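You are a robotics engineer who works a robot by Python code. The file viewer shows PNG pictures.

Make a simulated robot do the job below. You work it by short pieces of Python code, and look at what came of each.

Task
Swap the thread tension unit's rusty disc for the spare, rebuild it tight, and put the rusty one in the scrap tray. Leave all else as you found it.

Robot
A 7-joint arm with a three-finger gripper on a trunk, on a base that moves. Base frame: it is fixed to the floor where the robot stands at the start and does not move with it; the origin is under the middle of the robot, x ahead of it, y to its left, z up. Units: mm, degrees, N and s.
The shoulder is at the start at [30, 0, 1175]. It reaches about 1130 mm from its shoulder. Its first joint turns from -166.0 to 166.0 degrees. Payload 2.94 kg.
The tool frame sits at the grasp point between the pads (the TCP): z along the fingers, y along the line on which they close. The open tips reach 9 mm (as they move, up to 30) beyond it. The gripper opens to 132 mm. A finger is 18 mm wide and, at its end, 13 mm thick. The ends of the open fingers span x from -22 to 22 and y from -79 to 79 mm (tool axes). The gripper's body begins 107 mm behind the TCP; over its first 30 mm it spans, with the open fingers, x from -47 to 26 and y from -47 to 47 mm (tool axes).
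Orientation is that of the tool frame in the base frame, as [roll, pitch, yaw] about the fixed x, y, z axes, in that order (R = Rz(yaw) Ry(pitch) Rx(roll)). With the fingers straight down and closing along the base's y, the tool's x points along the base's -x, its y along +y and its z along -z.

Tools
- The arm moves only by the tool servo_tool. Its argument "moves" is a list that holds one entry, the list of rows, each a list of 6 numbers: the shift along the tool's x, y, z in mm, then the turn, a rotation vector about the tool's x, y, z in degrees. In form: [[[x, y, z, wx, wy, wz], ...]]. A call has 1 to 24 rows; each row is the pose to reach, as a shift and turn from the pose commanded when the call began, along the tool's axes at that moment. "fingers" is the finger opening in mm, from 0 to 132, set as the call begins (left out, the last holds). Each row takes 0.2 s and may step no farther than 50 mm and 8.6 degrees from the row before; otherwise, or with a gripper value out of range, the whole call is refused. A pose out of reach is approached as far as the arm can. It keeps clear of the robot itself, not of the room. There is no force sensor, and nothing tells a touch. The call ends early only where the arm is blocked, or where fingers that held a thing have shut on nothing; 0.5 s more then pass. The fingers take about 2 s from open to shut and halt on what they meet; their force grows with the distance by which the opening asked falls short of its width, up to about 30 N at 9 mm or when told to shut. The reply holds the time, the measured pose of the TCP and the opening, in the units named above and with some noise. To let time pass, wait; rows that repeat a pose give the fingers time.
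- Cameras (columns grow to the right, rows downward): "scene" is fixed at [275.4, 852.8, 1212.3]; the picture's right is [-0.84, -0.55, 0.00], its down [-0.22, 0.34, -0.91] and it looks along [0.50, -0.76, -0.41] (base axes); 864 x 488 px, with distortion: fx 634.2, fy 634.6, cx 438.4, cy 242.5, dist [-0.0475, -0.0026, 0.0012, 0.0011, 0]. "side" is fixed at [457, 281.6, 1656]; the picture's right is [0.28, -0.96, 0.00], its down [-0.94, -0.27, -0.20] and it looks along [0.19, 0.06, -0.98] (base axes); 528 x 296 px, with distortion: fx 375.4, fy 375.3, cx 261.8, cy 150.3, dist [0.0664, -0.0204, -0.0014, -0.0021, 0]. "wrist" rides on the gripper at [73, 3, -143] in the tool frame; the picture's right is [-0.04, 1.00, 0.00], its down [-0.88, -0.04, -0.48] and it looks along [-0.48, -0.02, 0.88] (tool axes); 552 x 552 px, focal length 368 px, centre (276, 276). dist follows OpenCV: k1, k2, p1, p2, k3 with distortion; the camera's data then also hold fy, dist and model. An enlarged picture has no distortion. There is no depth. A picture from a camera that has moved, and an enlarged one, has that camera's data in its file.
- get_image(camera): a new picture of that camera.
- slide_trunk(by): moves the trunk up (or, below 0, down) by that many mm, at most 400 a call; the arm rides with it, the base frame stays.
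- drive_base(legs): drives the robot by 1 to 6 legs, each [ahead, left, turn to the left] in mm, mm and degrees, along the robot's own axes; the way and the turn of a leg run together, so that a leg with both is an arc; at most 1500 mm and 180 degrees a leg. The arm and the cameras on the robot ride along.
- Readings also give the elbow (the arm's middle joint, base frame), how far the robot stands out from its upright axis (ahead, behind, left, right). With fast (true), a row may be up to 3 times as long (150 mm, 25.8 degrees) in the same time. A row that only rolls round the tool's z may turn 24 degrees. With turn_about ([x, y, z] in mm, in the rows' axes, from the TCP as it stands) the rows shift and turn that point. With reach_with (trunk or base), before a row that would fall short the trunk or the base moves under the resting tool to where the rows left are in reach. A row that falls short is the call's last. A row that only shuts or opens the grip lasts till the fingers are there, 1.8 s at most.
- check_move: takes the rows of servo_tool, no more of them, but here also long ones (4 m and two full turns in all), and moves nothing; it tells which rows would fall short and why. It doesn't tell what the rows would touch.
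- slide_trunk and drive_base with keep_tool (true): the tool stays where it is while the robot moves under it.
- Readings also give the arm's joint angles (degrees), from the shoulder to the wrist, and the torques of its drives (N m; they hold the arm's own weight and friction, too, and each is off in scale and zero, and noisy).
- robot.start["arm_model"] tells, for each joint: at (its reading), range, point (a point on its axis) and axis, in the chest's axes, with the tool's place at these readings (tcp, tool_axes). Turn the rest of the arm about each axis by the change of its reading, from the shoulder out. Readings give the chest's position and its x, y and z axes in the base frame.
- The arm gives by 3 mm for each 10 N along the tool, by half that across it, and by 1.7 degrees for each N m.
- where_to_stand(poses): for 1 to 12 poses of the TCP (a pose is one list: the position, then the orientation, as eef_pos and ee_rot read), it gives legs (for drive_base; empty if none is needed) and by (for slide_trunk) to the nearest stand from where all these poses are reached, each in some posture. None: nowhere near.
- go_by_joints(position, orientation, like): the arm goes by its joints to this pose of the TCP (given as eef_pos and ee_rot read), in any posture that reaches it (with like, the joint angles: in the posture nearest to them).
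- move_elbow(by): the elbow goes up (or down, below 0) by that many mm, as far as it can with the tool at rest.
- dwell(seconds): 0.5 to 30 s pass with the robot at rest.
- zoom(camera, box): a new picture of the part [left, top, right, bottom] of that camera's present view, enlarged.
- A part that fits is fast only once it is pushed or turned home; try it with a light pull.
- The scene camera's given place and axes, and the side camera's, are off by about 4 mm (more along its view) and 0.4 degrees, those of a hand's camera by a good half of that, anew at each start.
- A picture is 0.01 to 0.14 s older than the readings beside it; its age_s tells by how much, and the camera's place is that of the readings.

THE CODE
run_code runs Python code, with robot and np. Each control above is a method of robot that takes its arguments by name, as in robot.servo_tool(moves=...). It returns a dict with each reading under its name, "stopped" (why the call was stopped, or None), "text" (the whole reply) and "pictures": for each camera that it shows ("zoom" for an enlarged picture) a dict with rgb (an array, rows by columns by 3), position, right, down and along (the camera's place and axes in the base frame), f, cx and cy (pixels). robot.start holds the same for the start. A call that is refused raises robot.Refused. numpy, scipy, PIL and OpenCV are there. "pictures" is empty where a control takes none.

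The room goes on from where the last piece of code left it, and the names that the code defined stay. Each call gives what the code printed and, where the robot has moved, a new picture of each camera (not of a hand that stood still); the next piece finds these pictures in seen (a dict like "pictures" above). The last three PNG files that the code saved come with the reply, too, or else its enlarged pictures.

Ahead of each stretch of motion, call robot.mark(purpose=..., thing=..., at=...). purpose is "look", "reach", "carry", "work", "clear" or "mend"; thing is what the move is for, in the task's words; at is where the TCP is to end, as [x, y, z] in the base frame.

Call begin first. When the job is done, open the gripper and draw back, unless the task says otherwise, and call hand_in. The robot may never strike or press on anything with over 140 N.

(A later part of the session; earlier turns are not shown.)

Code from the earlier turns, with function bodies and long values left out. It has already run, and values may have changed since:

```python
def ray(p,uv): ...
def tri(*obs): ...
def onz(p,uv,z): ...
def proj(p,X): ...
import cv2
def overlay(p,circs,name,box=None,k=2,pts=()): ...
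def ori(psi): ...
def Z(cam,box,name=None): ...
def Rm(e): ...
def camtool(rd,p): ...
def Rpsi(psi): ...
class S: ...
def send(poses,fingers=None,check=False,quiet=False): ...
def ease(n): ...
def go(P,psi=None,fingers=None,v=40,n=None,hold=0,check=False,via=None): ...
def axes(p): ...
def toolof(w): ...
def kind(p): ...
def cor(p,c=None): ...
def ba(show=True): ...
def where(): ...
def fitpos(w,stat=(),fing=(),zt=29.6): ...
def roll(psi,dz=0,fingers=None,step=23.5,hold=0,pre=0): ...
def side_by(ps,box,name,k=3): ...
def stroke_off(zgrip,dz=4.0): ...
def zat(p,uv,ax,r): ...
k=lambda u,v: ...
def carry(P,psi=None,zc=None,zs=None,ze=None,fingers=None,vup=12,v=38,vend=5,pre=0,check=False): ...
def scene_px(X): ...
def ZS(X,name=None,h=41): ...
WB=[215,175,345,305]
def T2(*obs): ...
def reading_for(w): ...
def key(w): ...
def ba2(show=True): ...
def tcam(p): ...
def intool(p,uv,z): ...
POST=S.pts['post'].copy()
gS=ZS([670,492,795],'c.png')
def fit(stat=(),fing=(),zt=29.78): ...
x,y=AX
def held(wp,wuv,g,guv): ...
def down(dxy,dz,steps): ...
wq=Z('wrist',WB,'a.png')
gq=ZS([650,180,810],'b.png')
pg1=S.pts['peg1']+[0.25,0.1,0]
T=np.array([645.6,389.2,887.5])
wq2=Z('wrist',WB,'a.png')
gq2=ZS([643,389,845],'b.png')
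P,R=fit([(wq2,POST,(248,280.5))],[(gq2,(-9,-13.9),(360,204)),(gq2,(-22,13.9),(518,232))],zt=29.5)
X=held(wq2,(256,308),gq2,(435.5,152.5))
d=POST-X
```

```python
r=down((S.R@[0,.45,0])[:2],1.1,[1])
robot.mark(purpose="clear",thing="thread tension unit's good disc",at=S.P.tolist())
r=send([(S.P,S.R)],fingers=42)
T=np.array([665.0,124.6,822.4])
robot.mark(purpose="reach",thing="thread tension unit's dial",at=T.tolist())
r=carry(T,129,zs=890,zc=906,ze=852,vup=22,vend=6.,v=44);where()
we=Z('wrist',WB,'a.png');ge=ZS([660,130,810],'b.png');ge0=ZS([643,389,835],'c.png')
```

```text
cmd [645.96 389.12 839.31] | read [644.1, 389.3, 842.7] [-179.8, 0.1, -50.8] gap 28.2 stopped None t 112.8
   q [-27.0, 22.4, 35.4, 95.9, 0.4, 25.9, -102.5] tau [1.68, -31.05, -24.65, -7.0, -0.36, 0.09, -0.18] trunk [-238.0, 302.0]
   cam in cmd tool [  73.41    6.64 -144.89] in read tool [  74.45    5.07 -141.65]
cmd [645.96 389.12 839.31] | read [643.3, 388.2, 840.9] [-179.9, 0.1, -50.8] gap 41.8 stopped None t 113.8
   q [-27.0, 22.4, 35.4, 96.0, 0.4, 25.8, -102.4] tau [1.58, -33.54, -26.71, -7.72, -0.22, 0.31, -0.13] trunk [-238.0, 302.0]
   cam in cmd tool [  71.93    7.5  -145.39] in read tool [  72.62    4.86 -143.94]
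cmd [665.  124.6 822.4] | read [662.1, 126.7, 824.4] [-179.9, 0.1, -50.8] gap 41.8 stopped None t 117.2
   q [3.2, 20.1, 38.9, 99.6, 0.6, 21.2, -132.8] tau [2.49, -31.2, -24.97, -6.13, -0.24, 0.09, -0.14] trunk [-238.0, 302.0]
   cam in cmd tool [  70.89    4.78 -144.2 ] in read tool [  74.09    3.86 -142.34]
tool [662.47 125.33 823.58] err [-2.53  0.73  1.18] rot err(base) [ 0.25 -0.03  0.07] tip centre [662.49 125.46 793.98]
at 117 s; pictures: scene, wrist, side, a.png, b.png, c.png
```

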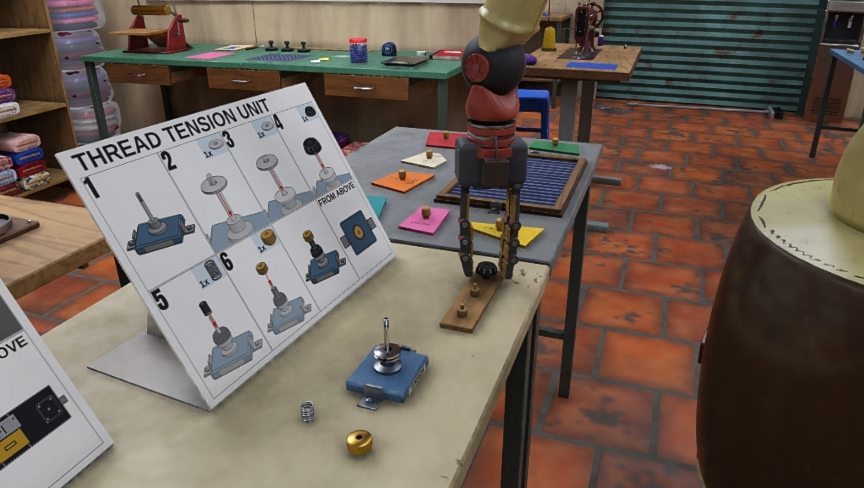

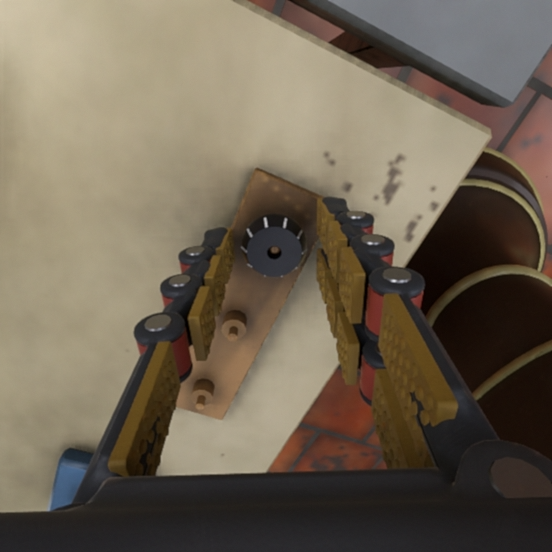

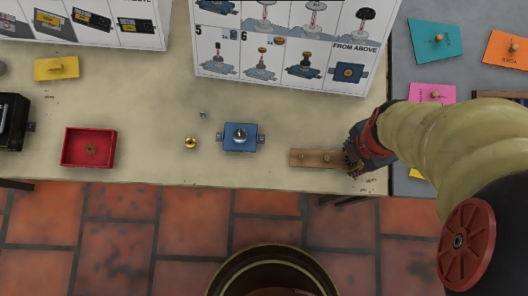

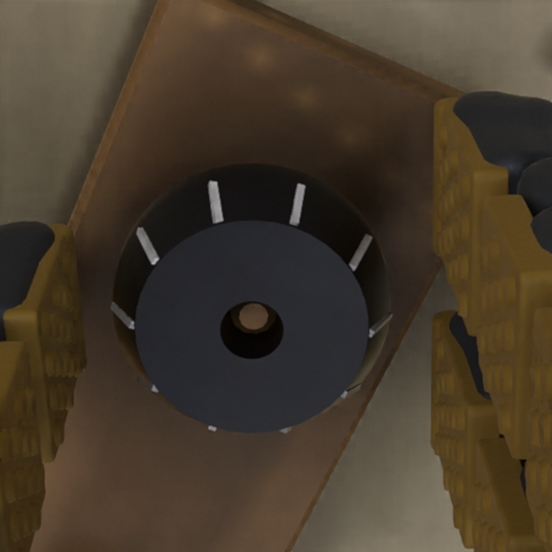

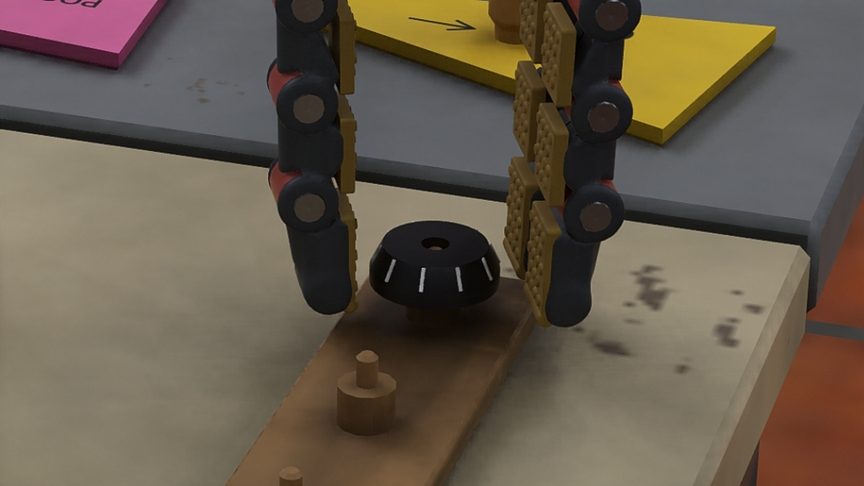

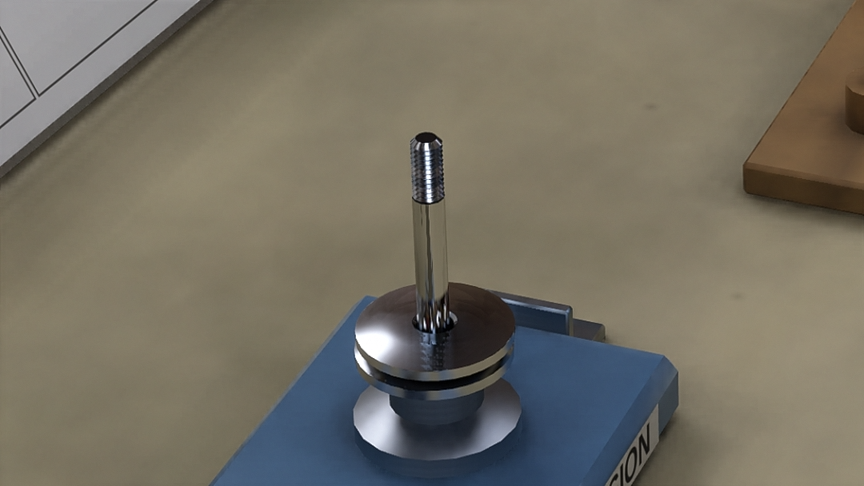

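```python
P,R=fit([(we,S.pts['peg2']+[.1,.1,0],(253.5,316))],[(ge,(-9,-20.9),(357,312))])
d=intool(we,(252,330),P[2]-807.3);print(d)
T=S.P+S.R@[d[0],d[1]-.0,0]+[0,0,np.clip(825.0-P[2],0,1.2)]
robot.mark(purpose="reach",thing="thread tension unit's dial",at=T.tolist())
r=go(T,fingers=25.5,n=1,hold=3)
we1=Z('wrist',WB,'c.png')
if 28<r['finger_gap']<32 and not r['stopped']:
    T=np.array([645.9,389.4,887.0])
    robot.mark(purpose="carry",thing="thread tension unit's dial",at=[645.9,389.4,843])
    r=carry(T,129,zs=841,zc=906,ze=895,vup=7,vend=8.,v=42);where()
we2=Z('wrist',WB,'a.png');ge2=ZS([643,389,845],'b.png');we2b=Z('wrist',[255,75,347,167],'c.png')
```

```text
tool [662.01 125.23 824.09] minus cmd [-2.99  0.63  1.69] tips z 794.31 res [-0.5  -1.43  0.19 -0.08  0.06  0.06 -0.21 -0.2  -1.01  0.26]
  in tool [ 1.35 -0.16 18.99]
[ 0.61 -0.34 16.79]
cmd [665.65 124.34 823.31] | read [664.3, 122.1, 825.1] [180.0, 0.1, -50.8] gap 29.9 stopped None t 118.0
   q [3.2, 20.1, 38.8, 99.5, 0.5, 21.3, -132.8] tau [1.88, -30.79, -25.89, -6.73, -0.08, 0.21, -0.08] trunk [-238.0, 302.0]
   cam in cmd tool [  72.64    5.86 -143.69] in read tool [  71.48    3.66 -142.02]
cmd [645.9 389.4 887. ] | read [644.8, 388.4, 888.5] [180.0, 0.2, -50.9] gap 29.9 stopped None t 121.3
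   q [-27.0, 17.7, 34.2, 97.0, 0.4, 30.8, -102.4] tau [1.66, -31.06, -26.74, -8.69, -0.24, 0.34, -0.21] trunk [-238.0, 302.0]
   cam in cmd tool [  74.33    4.35 -145.2 ] in read tool [  73.74    2.99 -143.96]
tool [645.57 387.45 889.16] err [-0.33 -1.95  2.16] rot err(base) [0.16 0.06 0.13] tip centre [645.54 387.53 859.56]
at 121 s; pictures: scene, wrist, side, a.png, b.png, c.png
```

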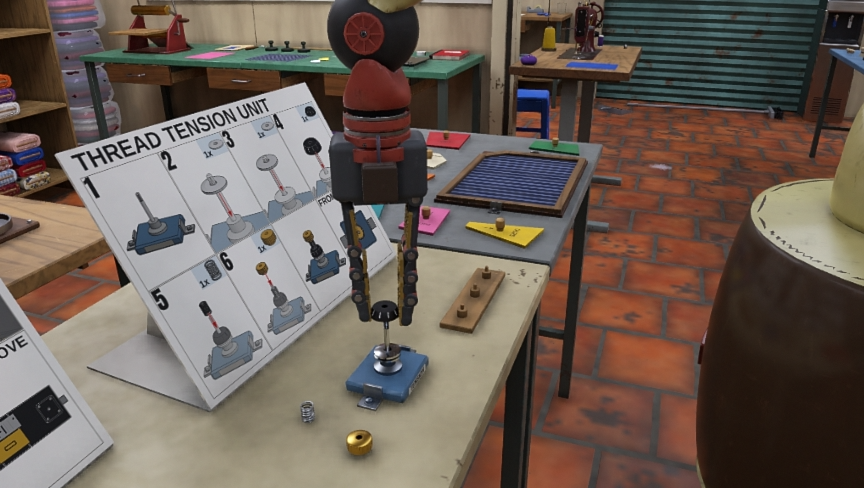

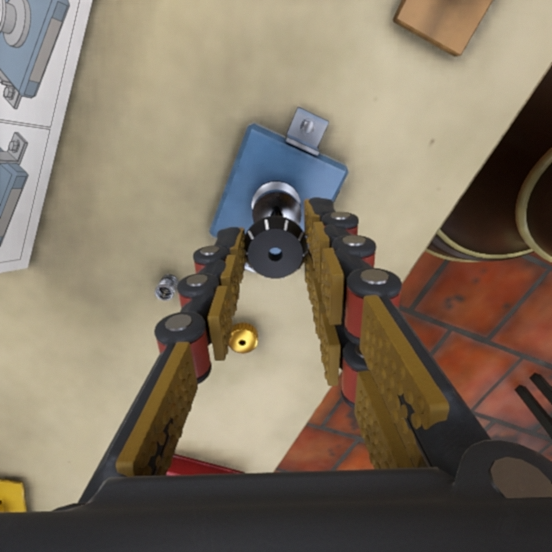

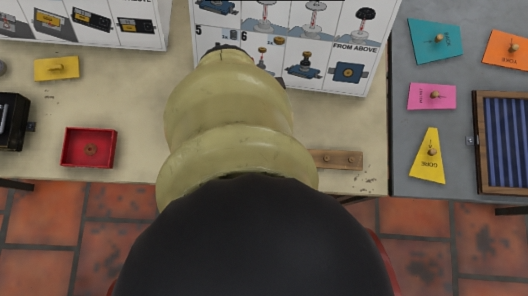

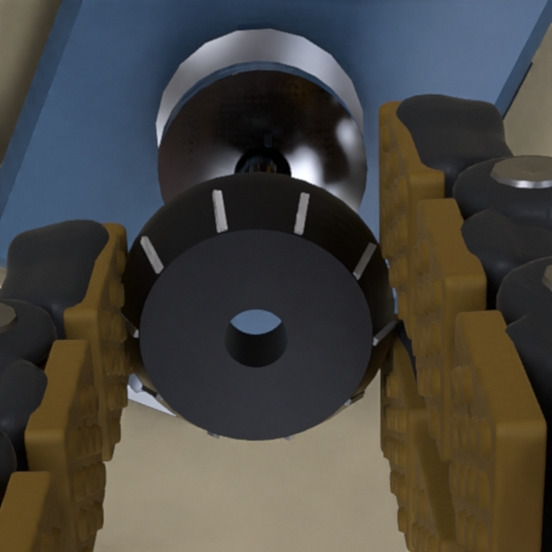

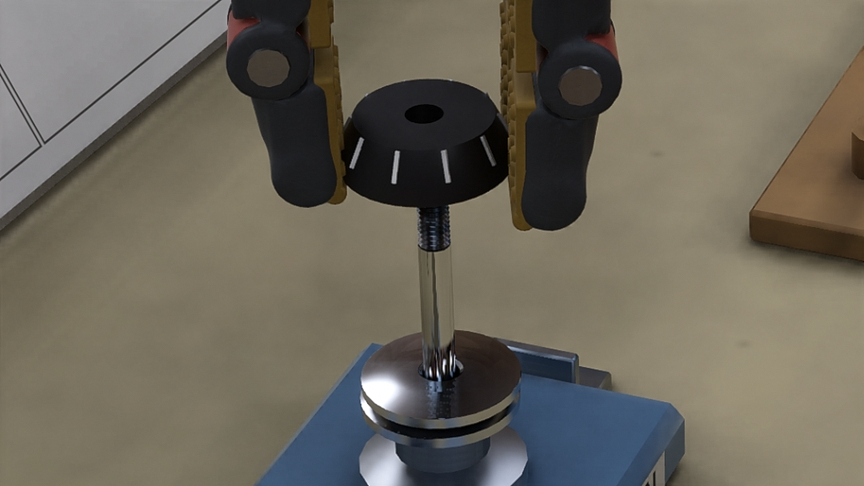

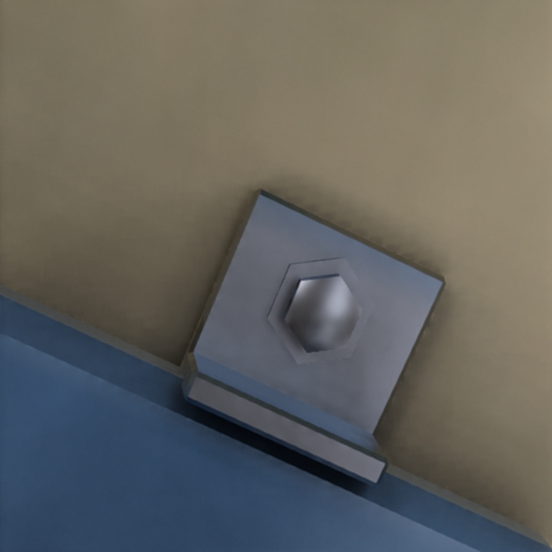

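```python
P,R=fit([(we2b,S.pts['boltR'],(323,314.5))],[(ge2,(-9,-14.9),(346,204)),(ge2,(-22,14.9),(513,230))],zt=29.6)
X=held(we2,(256,338),ge2,(424,113.5));d=POST-X;print(d)
def wcam(p):
    q=dict(p);q['position']=S.Pt+S.Rt@S.CT;q['right'],q['down'],q['along']=(S.Rt@S.CR).T;return q
overlay(wcam(we2),[(x,y,797.4,16),(X[0],X[1],X[2],13),(X[0],X[1],X[2]-10.3,15.9),(X[0],X[1],X[2]-10.3,3.5),(X[0],X[1],X[2],3.5)],'a.png',[100,0,420,460],2.5)
overlay(cor(ge2),[(X[0],X[1],X[2],13),(X[0],X[1],X[2]-10.3,15.9)],'b.png',[300,50,560,260],4,pts=[POST])
```

```text
tool [644.48 388.5  888.93] minus cmd [-1.42 -0.9   1.93] tips z 859.33 res [-1.29  1.05  0.19  0.13  0.55 -0.23  0.24  0.34 -0.67 -0.77  0.99  0.73]
  in tool [ 45.39  23.02 102.83]
held [644.16 388.85 872.1 ] [0.04, 0.04] in tool [-0.41  0.02 16.84]
[ -1.07  -0.1  -14.85]
at 121 s; pictures: a.png, b.png
```

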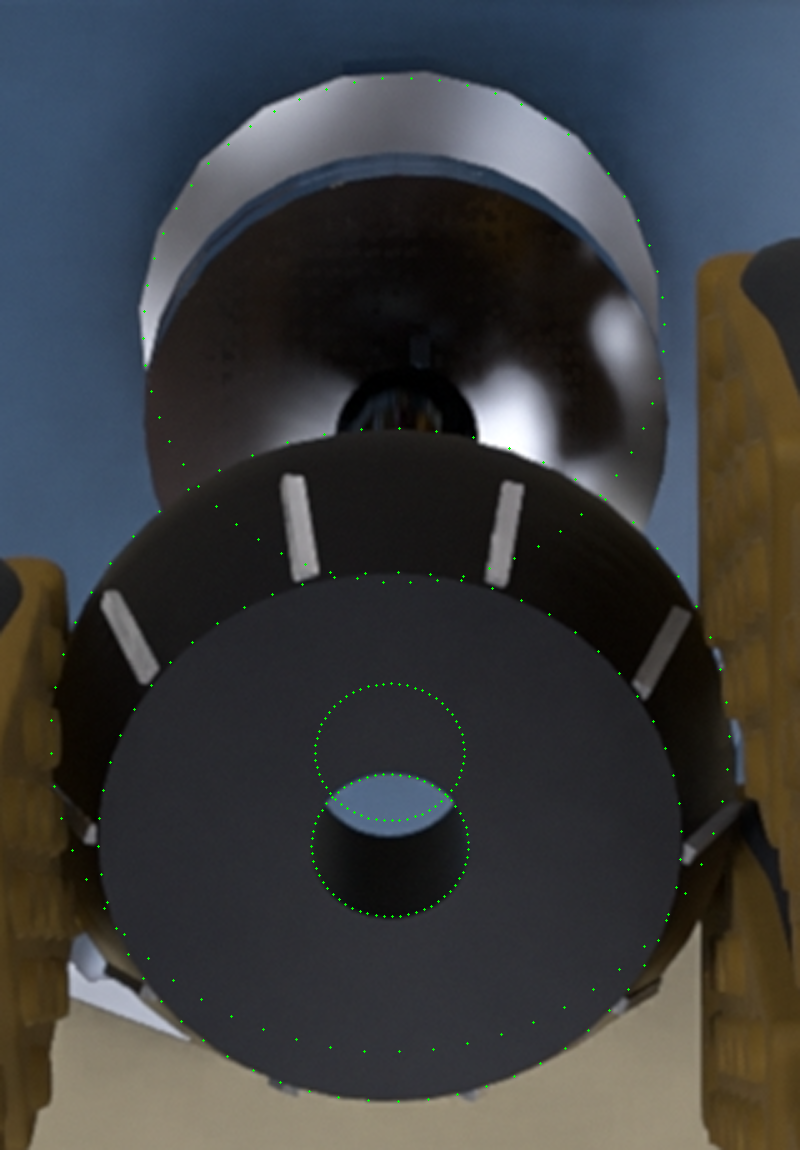

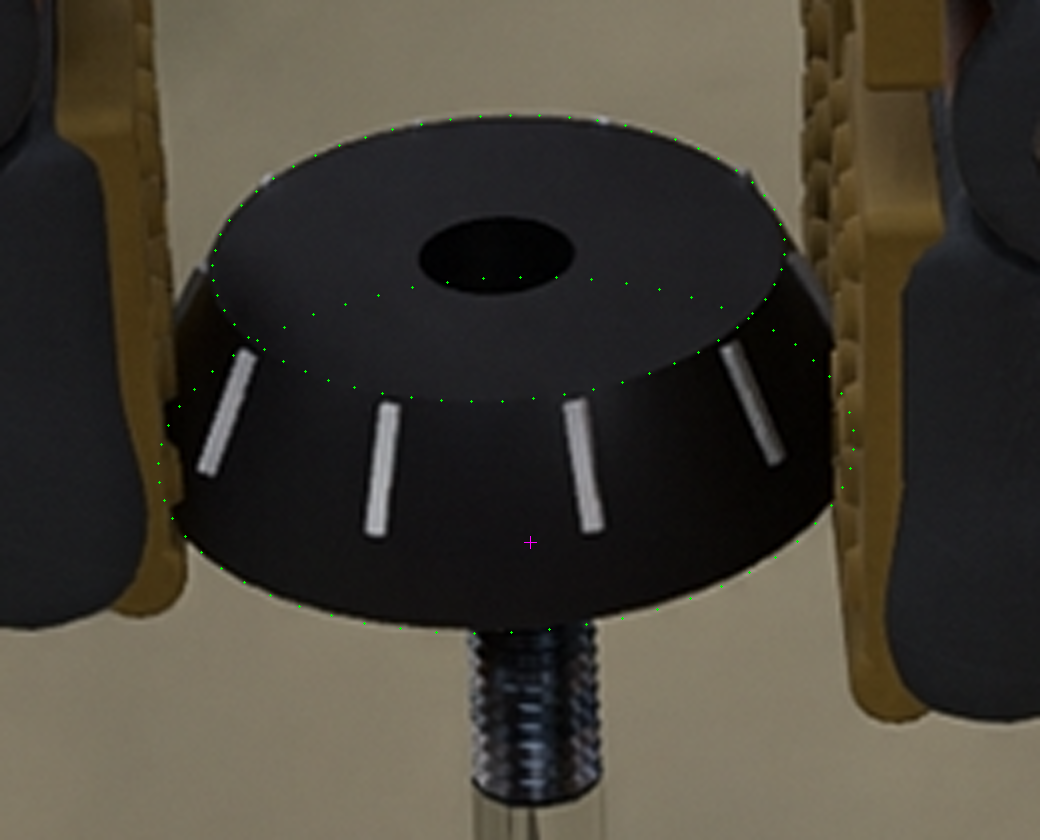

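```python
r=down(d[:2],15,[1.5,3,4,4,2.5]);where()
we3=Z('wrist',WB,'a.png');ge3=ZS([643,389,845],'b.png')
```

```text
cmd [644.83 389.3  872.  ] | read [643.5, 389.1, 874.0] [180.0, 0.1, -50.8] gap 29.9 stopped None t 122.5
   q [-27.2, 18.8, 35.0, 96.8, 0.2, 29.2, -102.1] tau [0.68, -32.27, -26.22, -7.81, 0.14, 0.27, -0.21] trunk [-238.0, 302.0]
   cam in cmd tool [  71.78    4.   -145.7 ] in read tool [  72.2     3.09 -143.83]
tool [643.17 389.41 874.6 ] err [-1.67  0.11  2.6 ] rot err(base) [0.11 0.05 0.16] tip centre [643.14 389.46 845.  ]
at 123 s; pictures: scene, wrist, side, a.png, b.png
```

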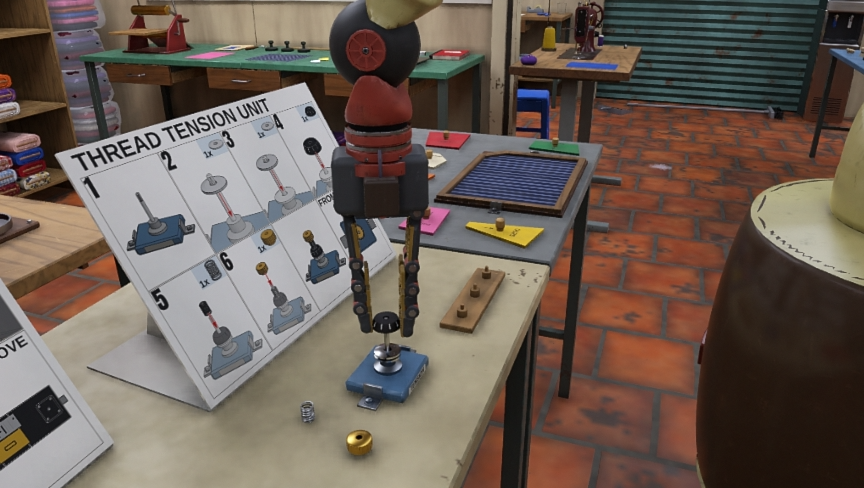

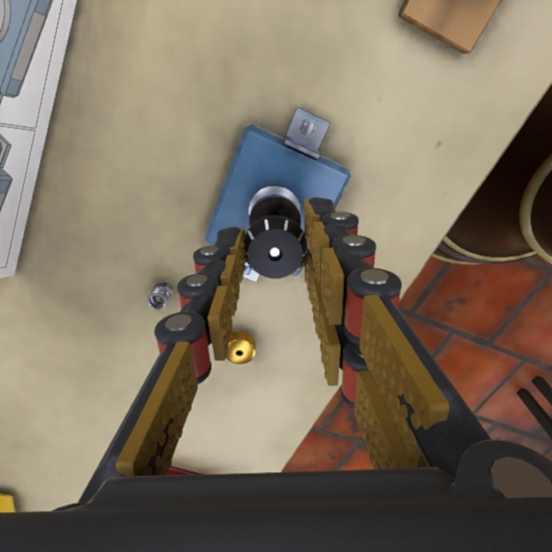

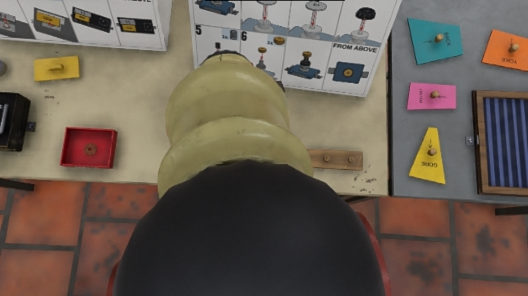

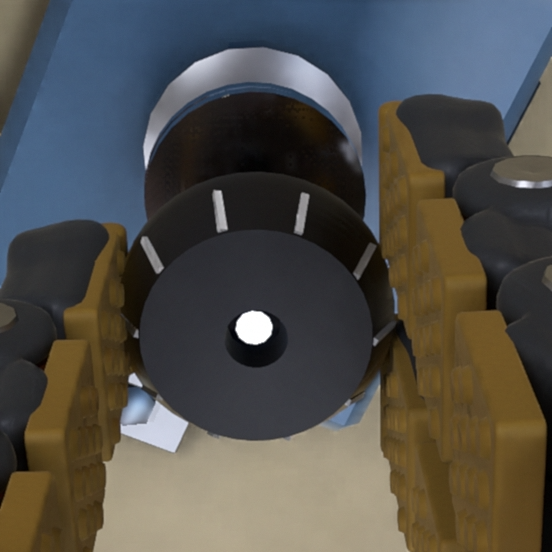

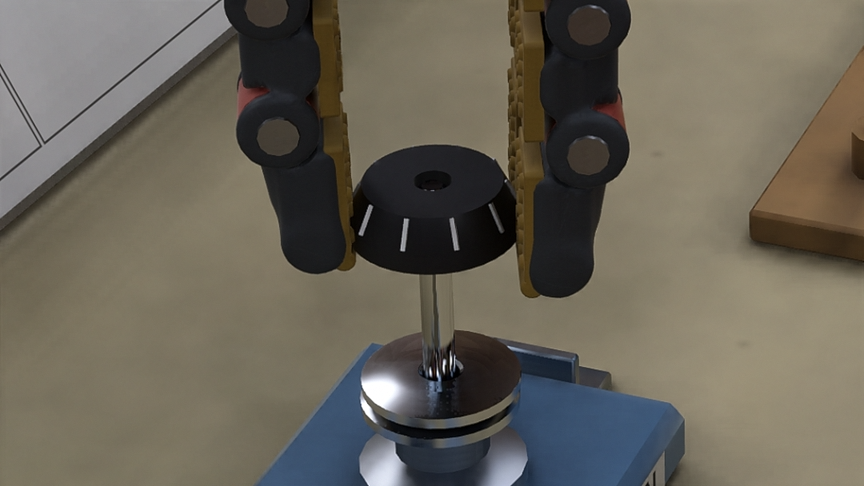

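```python
P,R=fit([(we3,POST,(253.5,327))],[(ge3,(-9,-14.9),(355,270)),(ge3,(-22,14.9),(521,297))],zt=29.6)
X=held(we3,(256,338),ge3,(433,181));d=POST-X;print(d)
r=down(d[:2]*.6,X[2]-827.3+.3,[3,6,8,7,4.5,2]);where()
we4=Z('wrist',WB,'a.png');ge4=ZS([643,389,835],'b.png')
```

```text
tool [642.85 388.85 875.49] minus cmd [-1.98 -0.45  3.49] tips z 845.89 res [-0.88 -0.73  2.17 -0.02  0.14 -0.04  0.5   0.26 -0.59 -0.19  1.14  1.09]
  in tool [ 0.27 -0.13 18.24]
held [642.49 389.19 858.56] [0.0, 0.0] in tool [-0.46  0.06 16.94]
[ 0.61 -0.44 -1.31]
cmd [645.2  389.03 840.44] | read [643.0, 389.1, 843.9] [180.0, 0.1, -50.8] gap 29.9 stopped None t 123.9
   q [-27.1, 21.7, 36.3, 95.3, 0.3, 26.5, -102.2] tau [0.3, -30.39, -24.72, -7.59, 0.13, 0.05, -0.22] trunk [-238.0, 302.0]
   cam in cmd tool [  71.99    4.12 -147.56] in read tool [  73.16    2.71 -144.23]
tool [643.37 388.87 844.95] err [-1.83 -0.16  4.5 ] rot err(base) [0.09 0.14 0.14] tip centre [643.29 388.91 815.35]
at 124 s; pictures: scene, wrist, side, a.png, b.png
```

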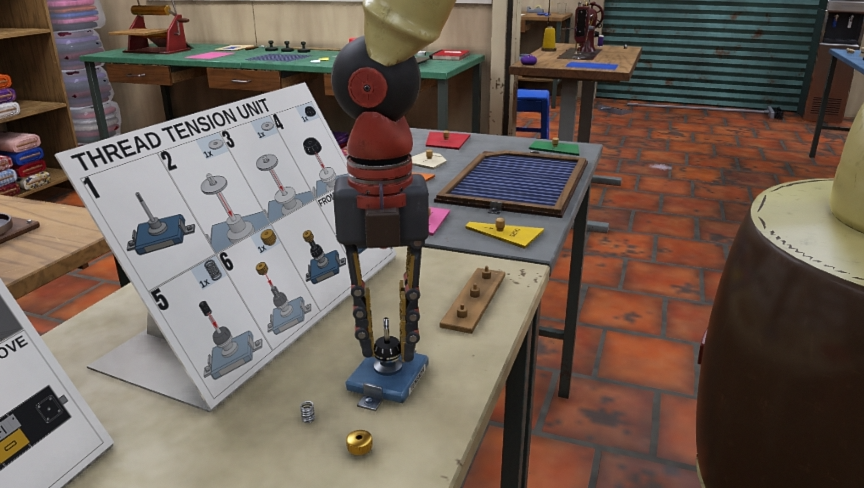

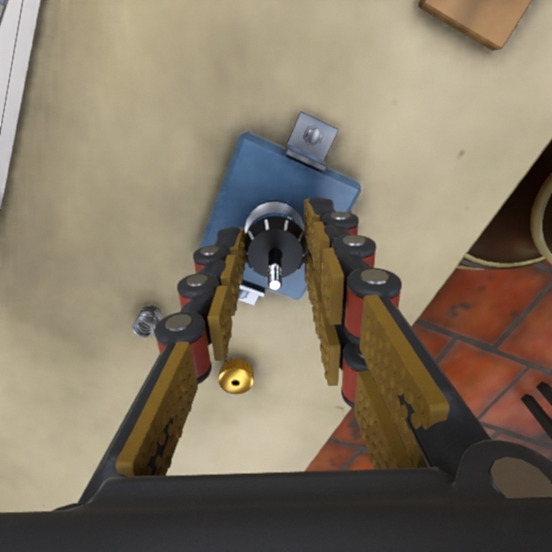

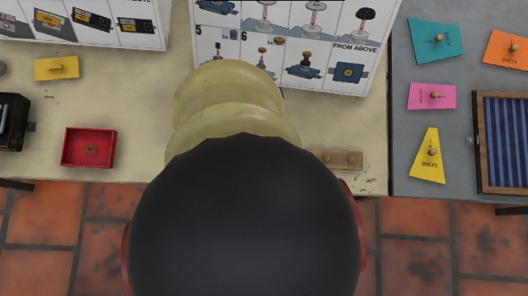

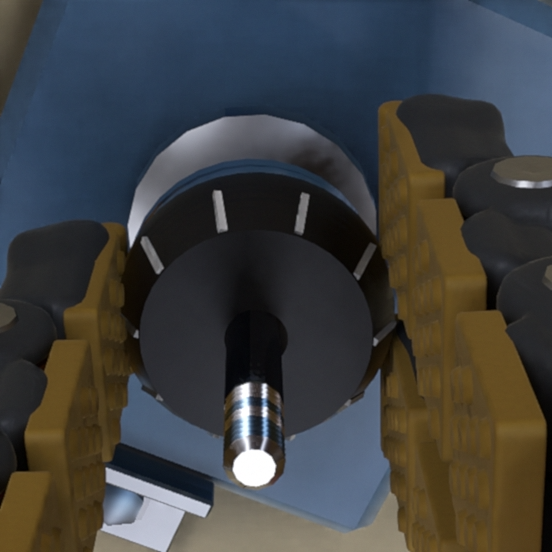

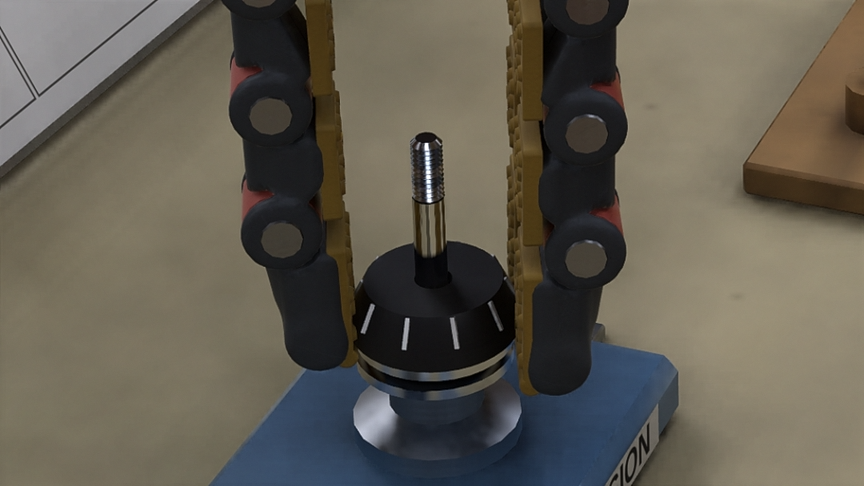

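```python
SPT=onz(cor(gS),(438,231),796.6);print(SPT)
robot.mark(purpose="clear",thing="thread tension unit's dial",at=S.P.tolist())
r=send([(S.P,S.R)],fingers=39)
T=np.array([SPT[0]+2.6,SPT[1]+0.9,810.0])
robot.mark(purpose="reach",thing="thread tension unit's spring",at=T.tolist())
r=carry(T,129,zs=890,zc=906,ze=848,vup=22,vend=6.,v=40);where()
wf=Z('wrist',WB,'a.png');gf=ZS([670,492,795],'b.png');gf0=ZS([643,389,835],'c.png')
```

```text
[669.88 491.46 796.6 ]
cmd [645.2  389.03 840.44] | read [643.0, 389.9, 841.9] [179.9, 0.2, -50.7] gap 39.1 stopped None t 124.9
   q [-27.1, 21.9, 36.3, 95.2, 0.3, 26.4, -102.2] tau [2.21, -32.28, -25.94, -7.56, -0.18, 0.15, -0.2] trunk [-238.0, 302.0]
   cam in cmd tool [  72.06    4.82 -144.66] in read tool [  73.59    4.3  -143.45]
cmd [672.48 492.36 810.  ] | read [669.9, 492.8, 811.0] [179.9, 0.2, -50.7] gap 39.1 stopped None t 127.8
   q [-34.9, 33.0, 32.9, 82.7, 0.3, 31.1, -94.4] tau [0.57, -38.47, -27.27, -7.91, -0.29, 0.12, 0.03] trunk [-238.0, 302.0]
   cam in cmd tool [  71.05    5.78 -145.3 ] in read tool [  72.49    4.69 -144.55]
tool [668.8  491.82 812.22] err [-3.69 -0.54  2.22] rot err(base) [0.08 0.11 0.18] tip centre [668.74 491.86 782.62]
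at 128 s; pictures: scene, wrist, side, a.png, b.png, c.png
```

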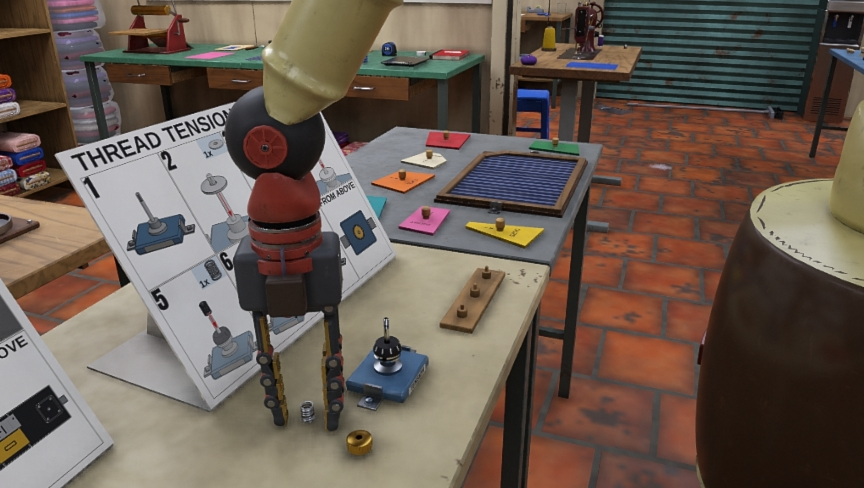

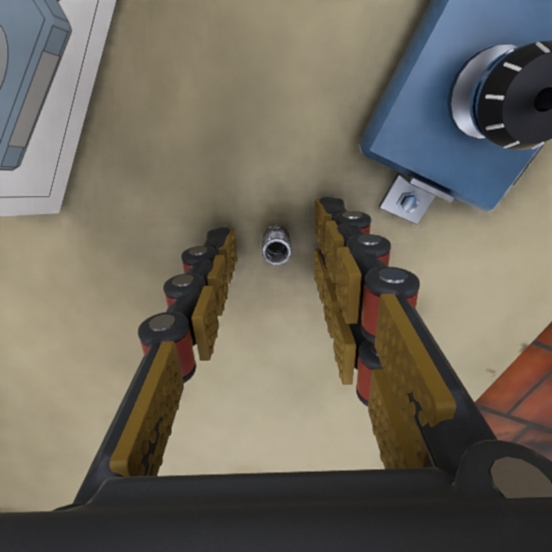

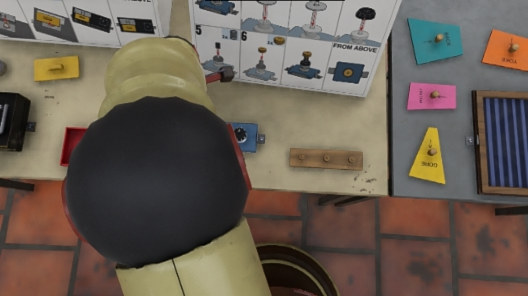

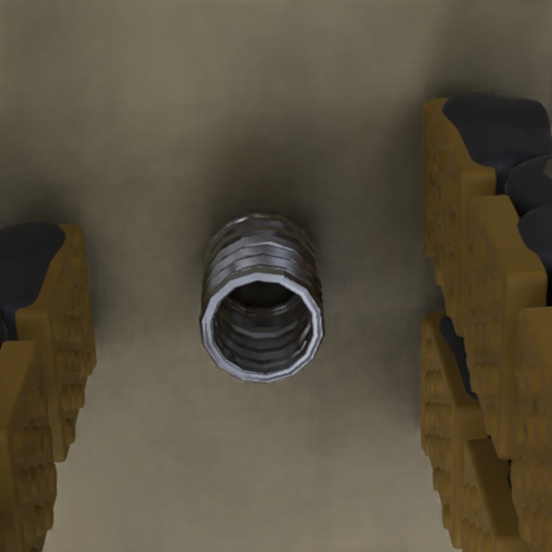

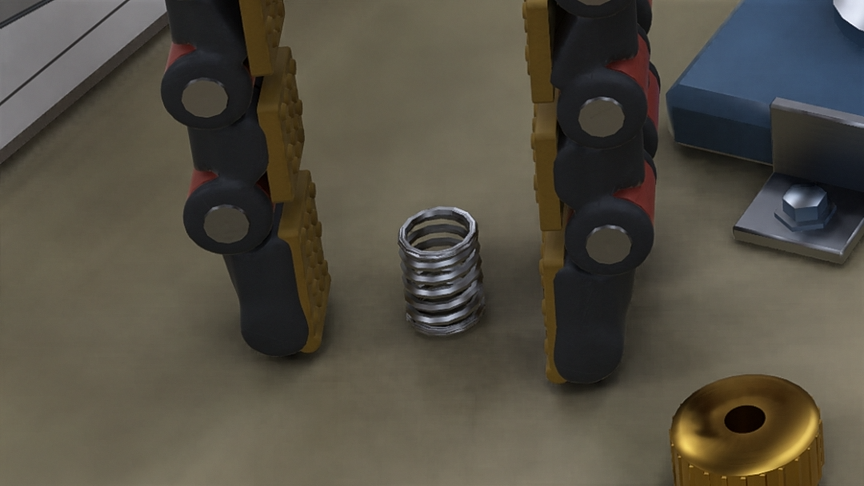

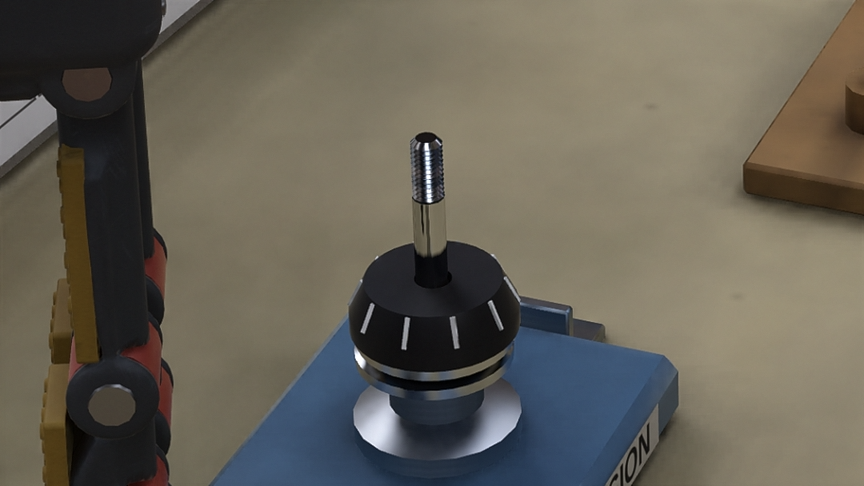

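```python
P,R=fit([(wf,SPT,(262,326))],[(gf,(-9,-19.5),(317,352)),(gf,(-22,19.5),(548,383))])
d=R.T@(SPT-P)
T=S.P+S.R@[d[0],d[1]-.65,0]
robot.mark(purpose="reach",thing="thread tension unit's spring",at=T.tolist())
r=go(T,fingers=6.5,n=1,hold=4)
wf1=Z('wrist',WB,'c.png')
if 10<r['finger_gap']<13.5 and not r['stopped']:
    T=np.array([645.9,389.6,891.0])
    robot.mark(purpose="carry",thing="thread tension unit's spring",at=[645.9,389.6,857.5])
    r=carry(T,129,zs=835,zc=912,ze=899,vup=13,vend=8.,v=32);where()
wf2=Z('wrist',WB,'a.png');gf2=ZS([643,389,845],'b.png')
```

```text
tool [669.32 493.52 811.27] minus cmd [-3.16  1.17  1.27] tips z 781.49 res [-0.05  2.21 -0.62  0.12  0.04  0.22  0.26  0.07  2.78 -1.13 -1.7   0.5 ]
  in tool [ 2.    0.86 14.66]
cmd [673.58 490.67 810.  ] | read [670.2, 493.3, 811.3] [179.8, 0.2, -50.7] gap 11.3 stopped None t 128.9
   q [-34.7, 33.0, 32.9, 82.7, 0.3, 31.2, -94.6] tau [2.06, -38.23, -28.1, -8.83, -0.27, 0.15, -0.1] trunk [-238.0, 302.0]
   cam in cmd tool [  70.11    4.9  -144.5 ] in read tool [  73.76    4.81 -143.44]
cmd [645.9 389.6 891. ] | read [642.9, 388.8, 893.4] [180.0, 0.2, -50.8] gap 11.3 stopped None t 131.4
   q [-27.1, 16.7, 34.7, 97.1, 0.3, 31.3, -102.2] tau [1.12, -31.82, -26.75, -8.42, -0.41, 0.19, -0.07] trunk [-238.0, 302.0]
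   cam in cmd tool [  71.71    6.47 -146.6 ] in read tool [  72.46    3.89 -144.45]
tool [642.19 388.31 894.56] err [-3.71 -1.29  3.56] rot err(base) [0.14 0.1  0.13] tip centre [642.14 388.38 864.96]
at 131 s; pictures: scene, wrist, side, c.png, a.png, b.png
```

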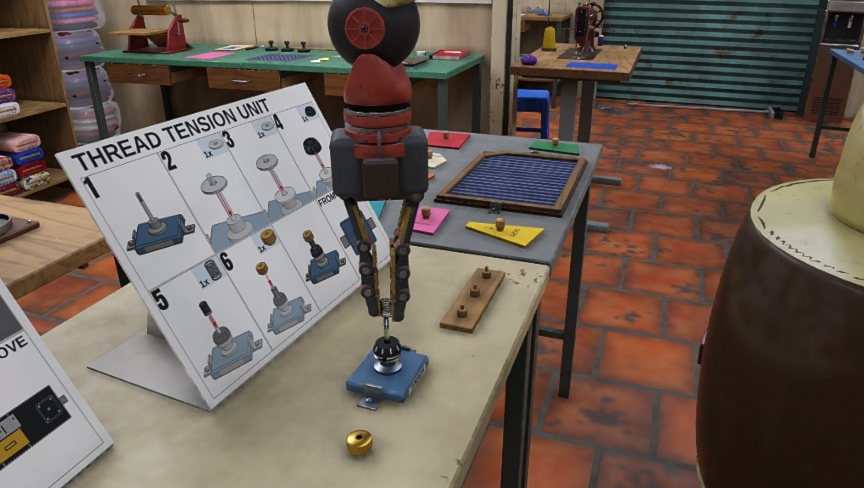

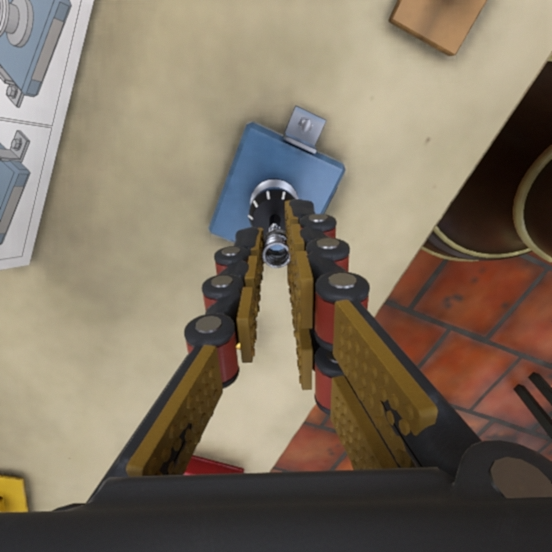

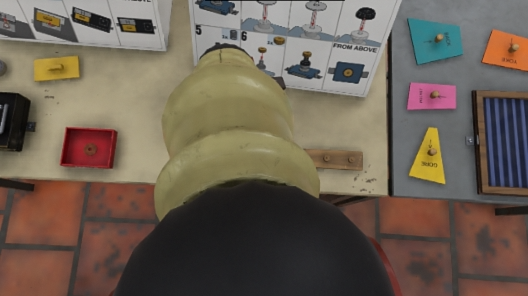

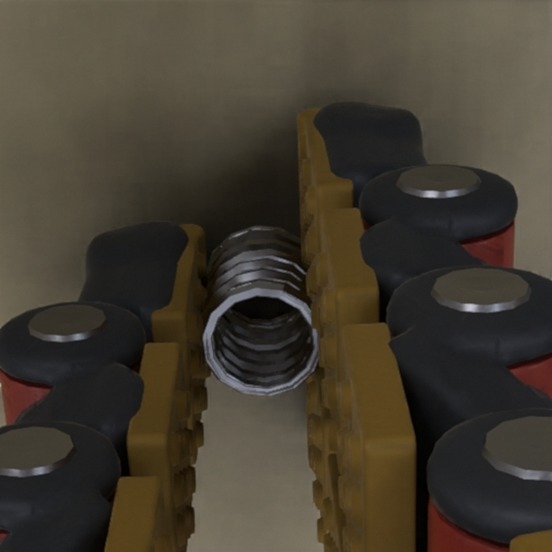

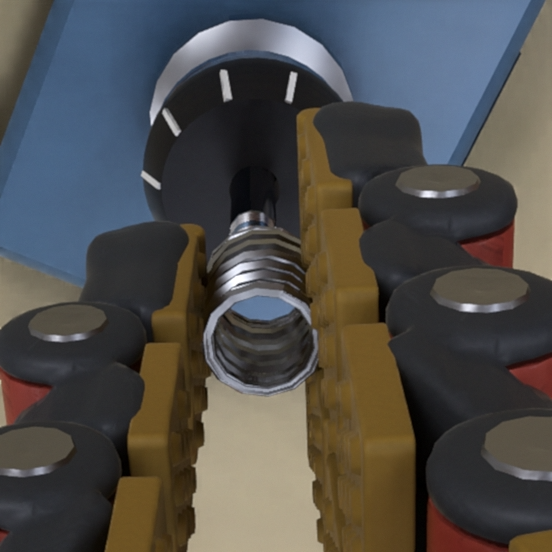

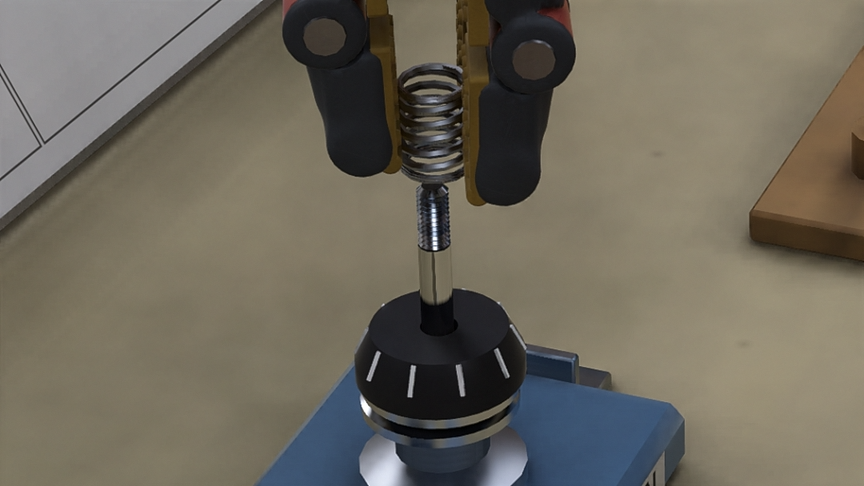

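```python
wf2b=Z('wrist',[255,75,347,167],'c.png')
def bolt(p):
    t=cv2.cvtColor(np.ascontiguousarray(we2b['rgb'][215:415,223:423]),cv2.COLOR_RGB2GRAY);g=cv2.cvtColor(np.ascontiguousarray(p['rgb']),cv2.COLOR_RGB2GRAY)
    m=cv2.matchTemplate(g,t,cv2.TM_CCOEFF_NORMED);_,mx,_,l=cv2.minMaxLoc(m);print('bolt',l[0]+100,l[1]+99.5,mx);return (l[0]+100,l[1]+99.5)
P,R=fit([(wf2b,S.pts['boltR'],bolt(wf2b))],[(gf2,(-9,-5.7),(400,174)),(gf2,(-22,5.7),(467,206))],zt=27.8)
X=held(wf2,(261,339.5),gf2,(433.5,83));d=POST-X;print(d)
overlay(cor(gf2),[(X[0],X[1],X[2],6.7),(X[0],X[1],X[2]-17,6.7)],'b.png',[330,40,540,260],4,pts=[POST])
```

```text
bolt 308 305.5 0.9347280263900757
tool [643.2  388.32 893.22] minus cmd [-2.7  -1.28  2.22] tips z 865.42 res [ 1.19 -0.42 -1.39 -0.79  0.21 -0.43  0.71 -0.38  0.79 -1.01  0.98  0.18]
  in tool [ 45.93  21.86 107.18]
held [642.78 387.67 878.32] [0.08, 0.08] in tool [ 0.28  0.72 14.9 ]
[  0.31   1.08 -21.07]
at 131 s; pictures: c.png, b.png
```

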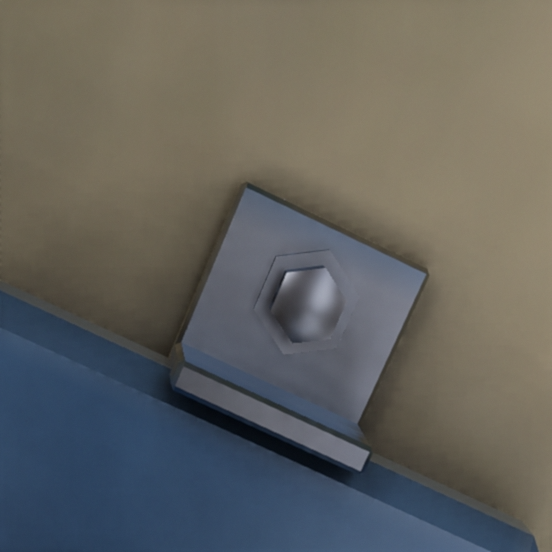

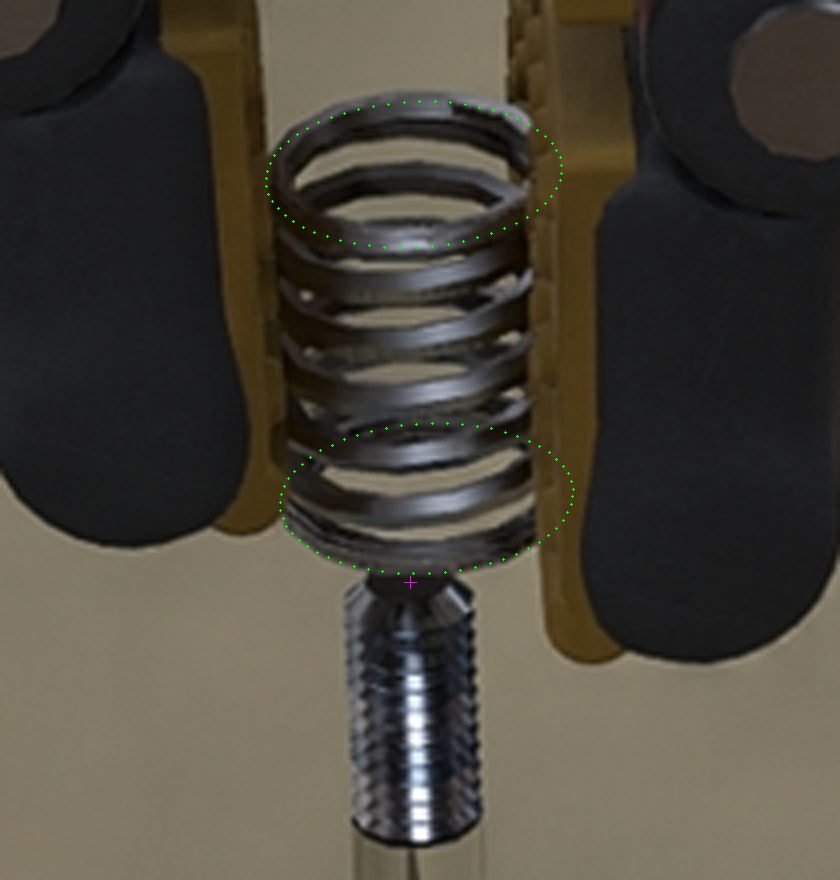

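```python
r=down([0.3,0.9],34.0,[1.5,3,4,7,8,6.5,3.5,1.5]);where()
wf3=Z('wrist',WB,'a.png');gf3=ZS([643,389,835],'b.png')
```

```text
cmd [646.2 390.5 857. ] | read [643.6, 388.9, 859.3] [180.0, 0.2, -50.8] gap 11.3 stopped None t 133.6
   q [-27.2, 19.9, 36.2, 95.5, 0.3, 28.1, -102.2] tau [1.94, -31.74, -26.15, -8.27, -0.2, 0.15, -0.14] trunk [-238.0, 302.0]
   cam in cmd tool [  71.35    6.44 -146.2 ] in read tool [  71.23    3.66 -144.15]
tool [642.44 389.12 859.96] err [-3.76 -1.38  2.96] rot err(base) [-0.01  0.02  0.17] tip centre [642.43 389.11 830.36]
at 134 s; pictures: scene, wrist, side, a.png, b.png
```

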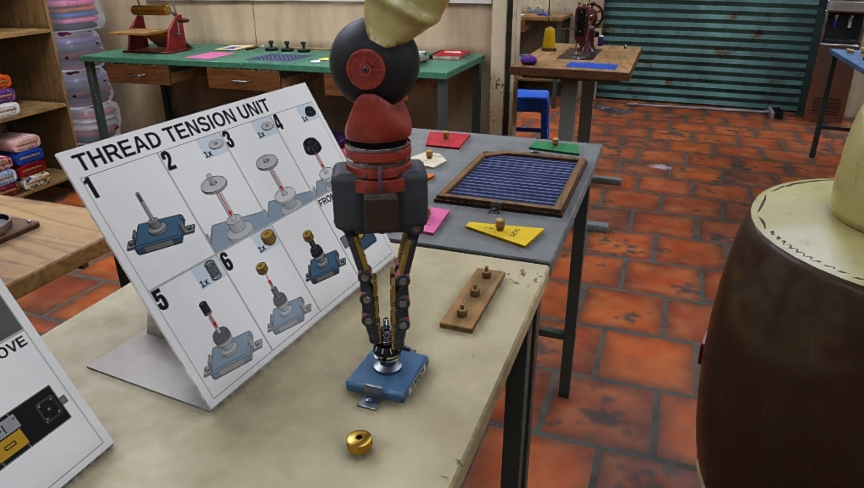

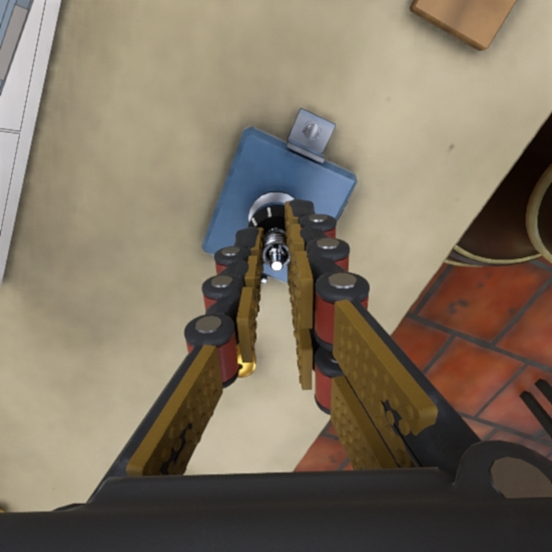

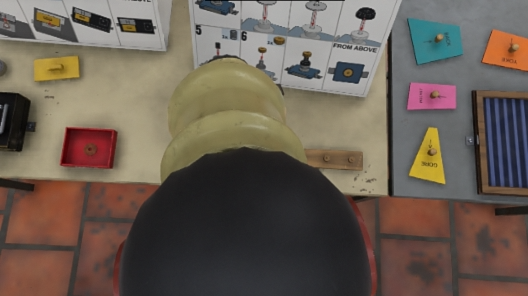

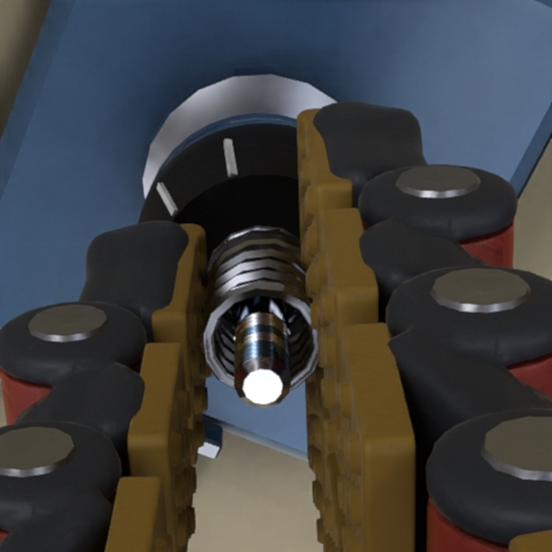

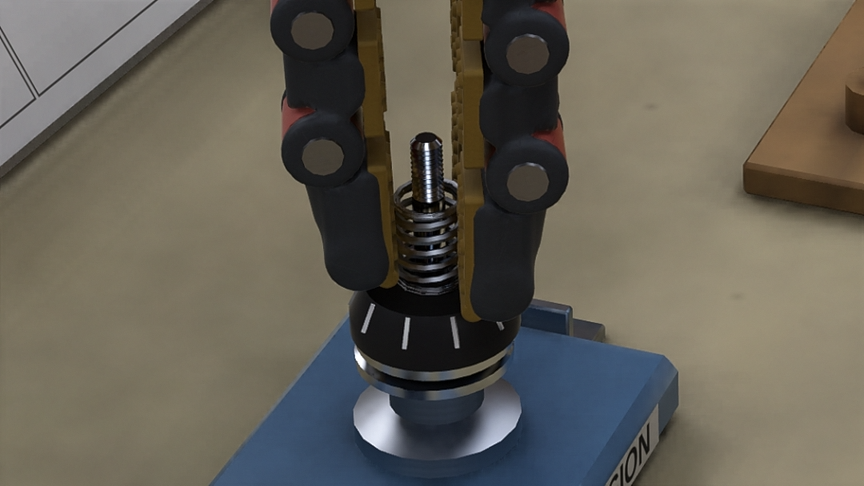

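```python
robot.mark(purpose="clear",thing="thread tension unit's spring",at=S.P.tolist())
r=send([(S.P,S.R)],fingers=37)
NT=S.pts['nutT']
T=np.array([NT[0]+2.9,NT[1]+0.6,811.3])
robot.mark(purpose="reach",thing="thread tension unit's nut",at=T.tolist())
r=carry(T,129,zs=892,zc=906,ze=848,vup=18,vend=6.,v=40);where()
wh=Z('wrist',WB,'a.png');gh=ZS([596,498,795],'b.png');gh0=ZS([643,389,835],'c.png')
```

```text
cmd [646.2 390.5 857. ] | read [643.4, 389.7, 859.5] [179.9, 0.2, -50.8] gap 36.9 stopped None t 134.6
   q [-27.1, 20.8, 34.8, 96.4, 0.3, 27.8, -102.2] tau [1.47, -32.17, -27.19, -7.85, -0.3, 0.23, -0.13] trunk [-238.0, 302.0]
   cam in cmd tool [  71.92    5.74 -145.2 ] in read tool [  72.55    3.56 -142.95]
cmd [599.33 497.66 811.3 ] | read [596.3, 498.0, 814.0] [179.9, 0.2, -50.8] gap 36.9 stopped None t 137.9
   q [-39.6, 27.3, 35.7, 91.1, 0.3, 25.7, -89.7] tau [0.51, -33.62, -26.58, -7.69, -0.2, 0.29, -0.01] trunk [-238.0, 302.0]
   cam in cmd tool [  71.9     5.38 -144.8 ] in read tool [  73.56    3.74 -142.35]
tool [596.44 496.55 812.97] err [-2.89 -1.11  1.67] rot err(base) [0.01 0.14 0.17] tip centre [596.36 496.55 783.37]
at 138 s; pictures: scene, wrist, side, a.png, b.png, c.png
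```

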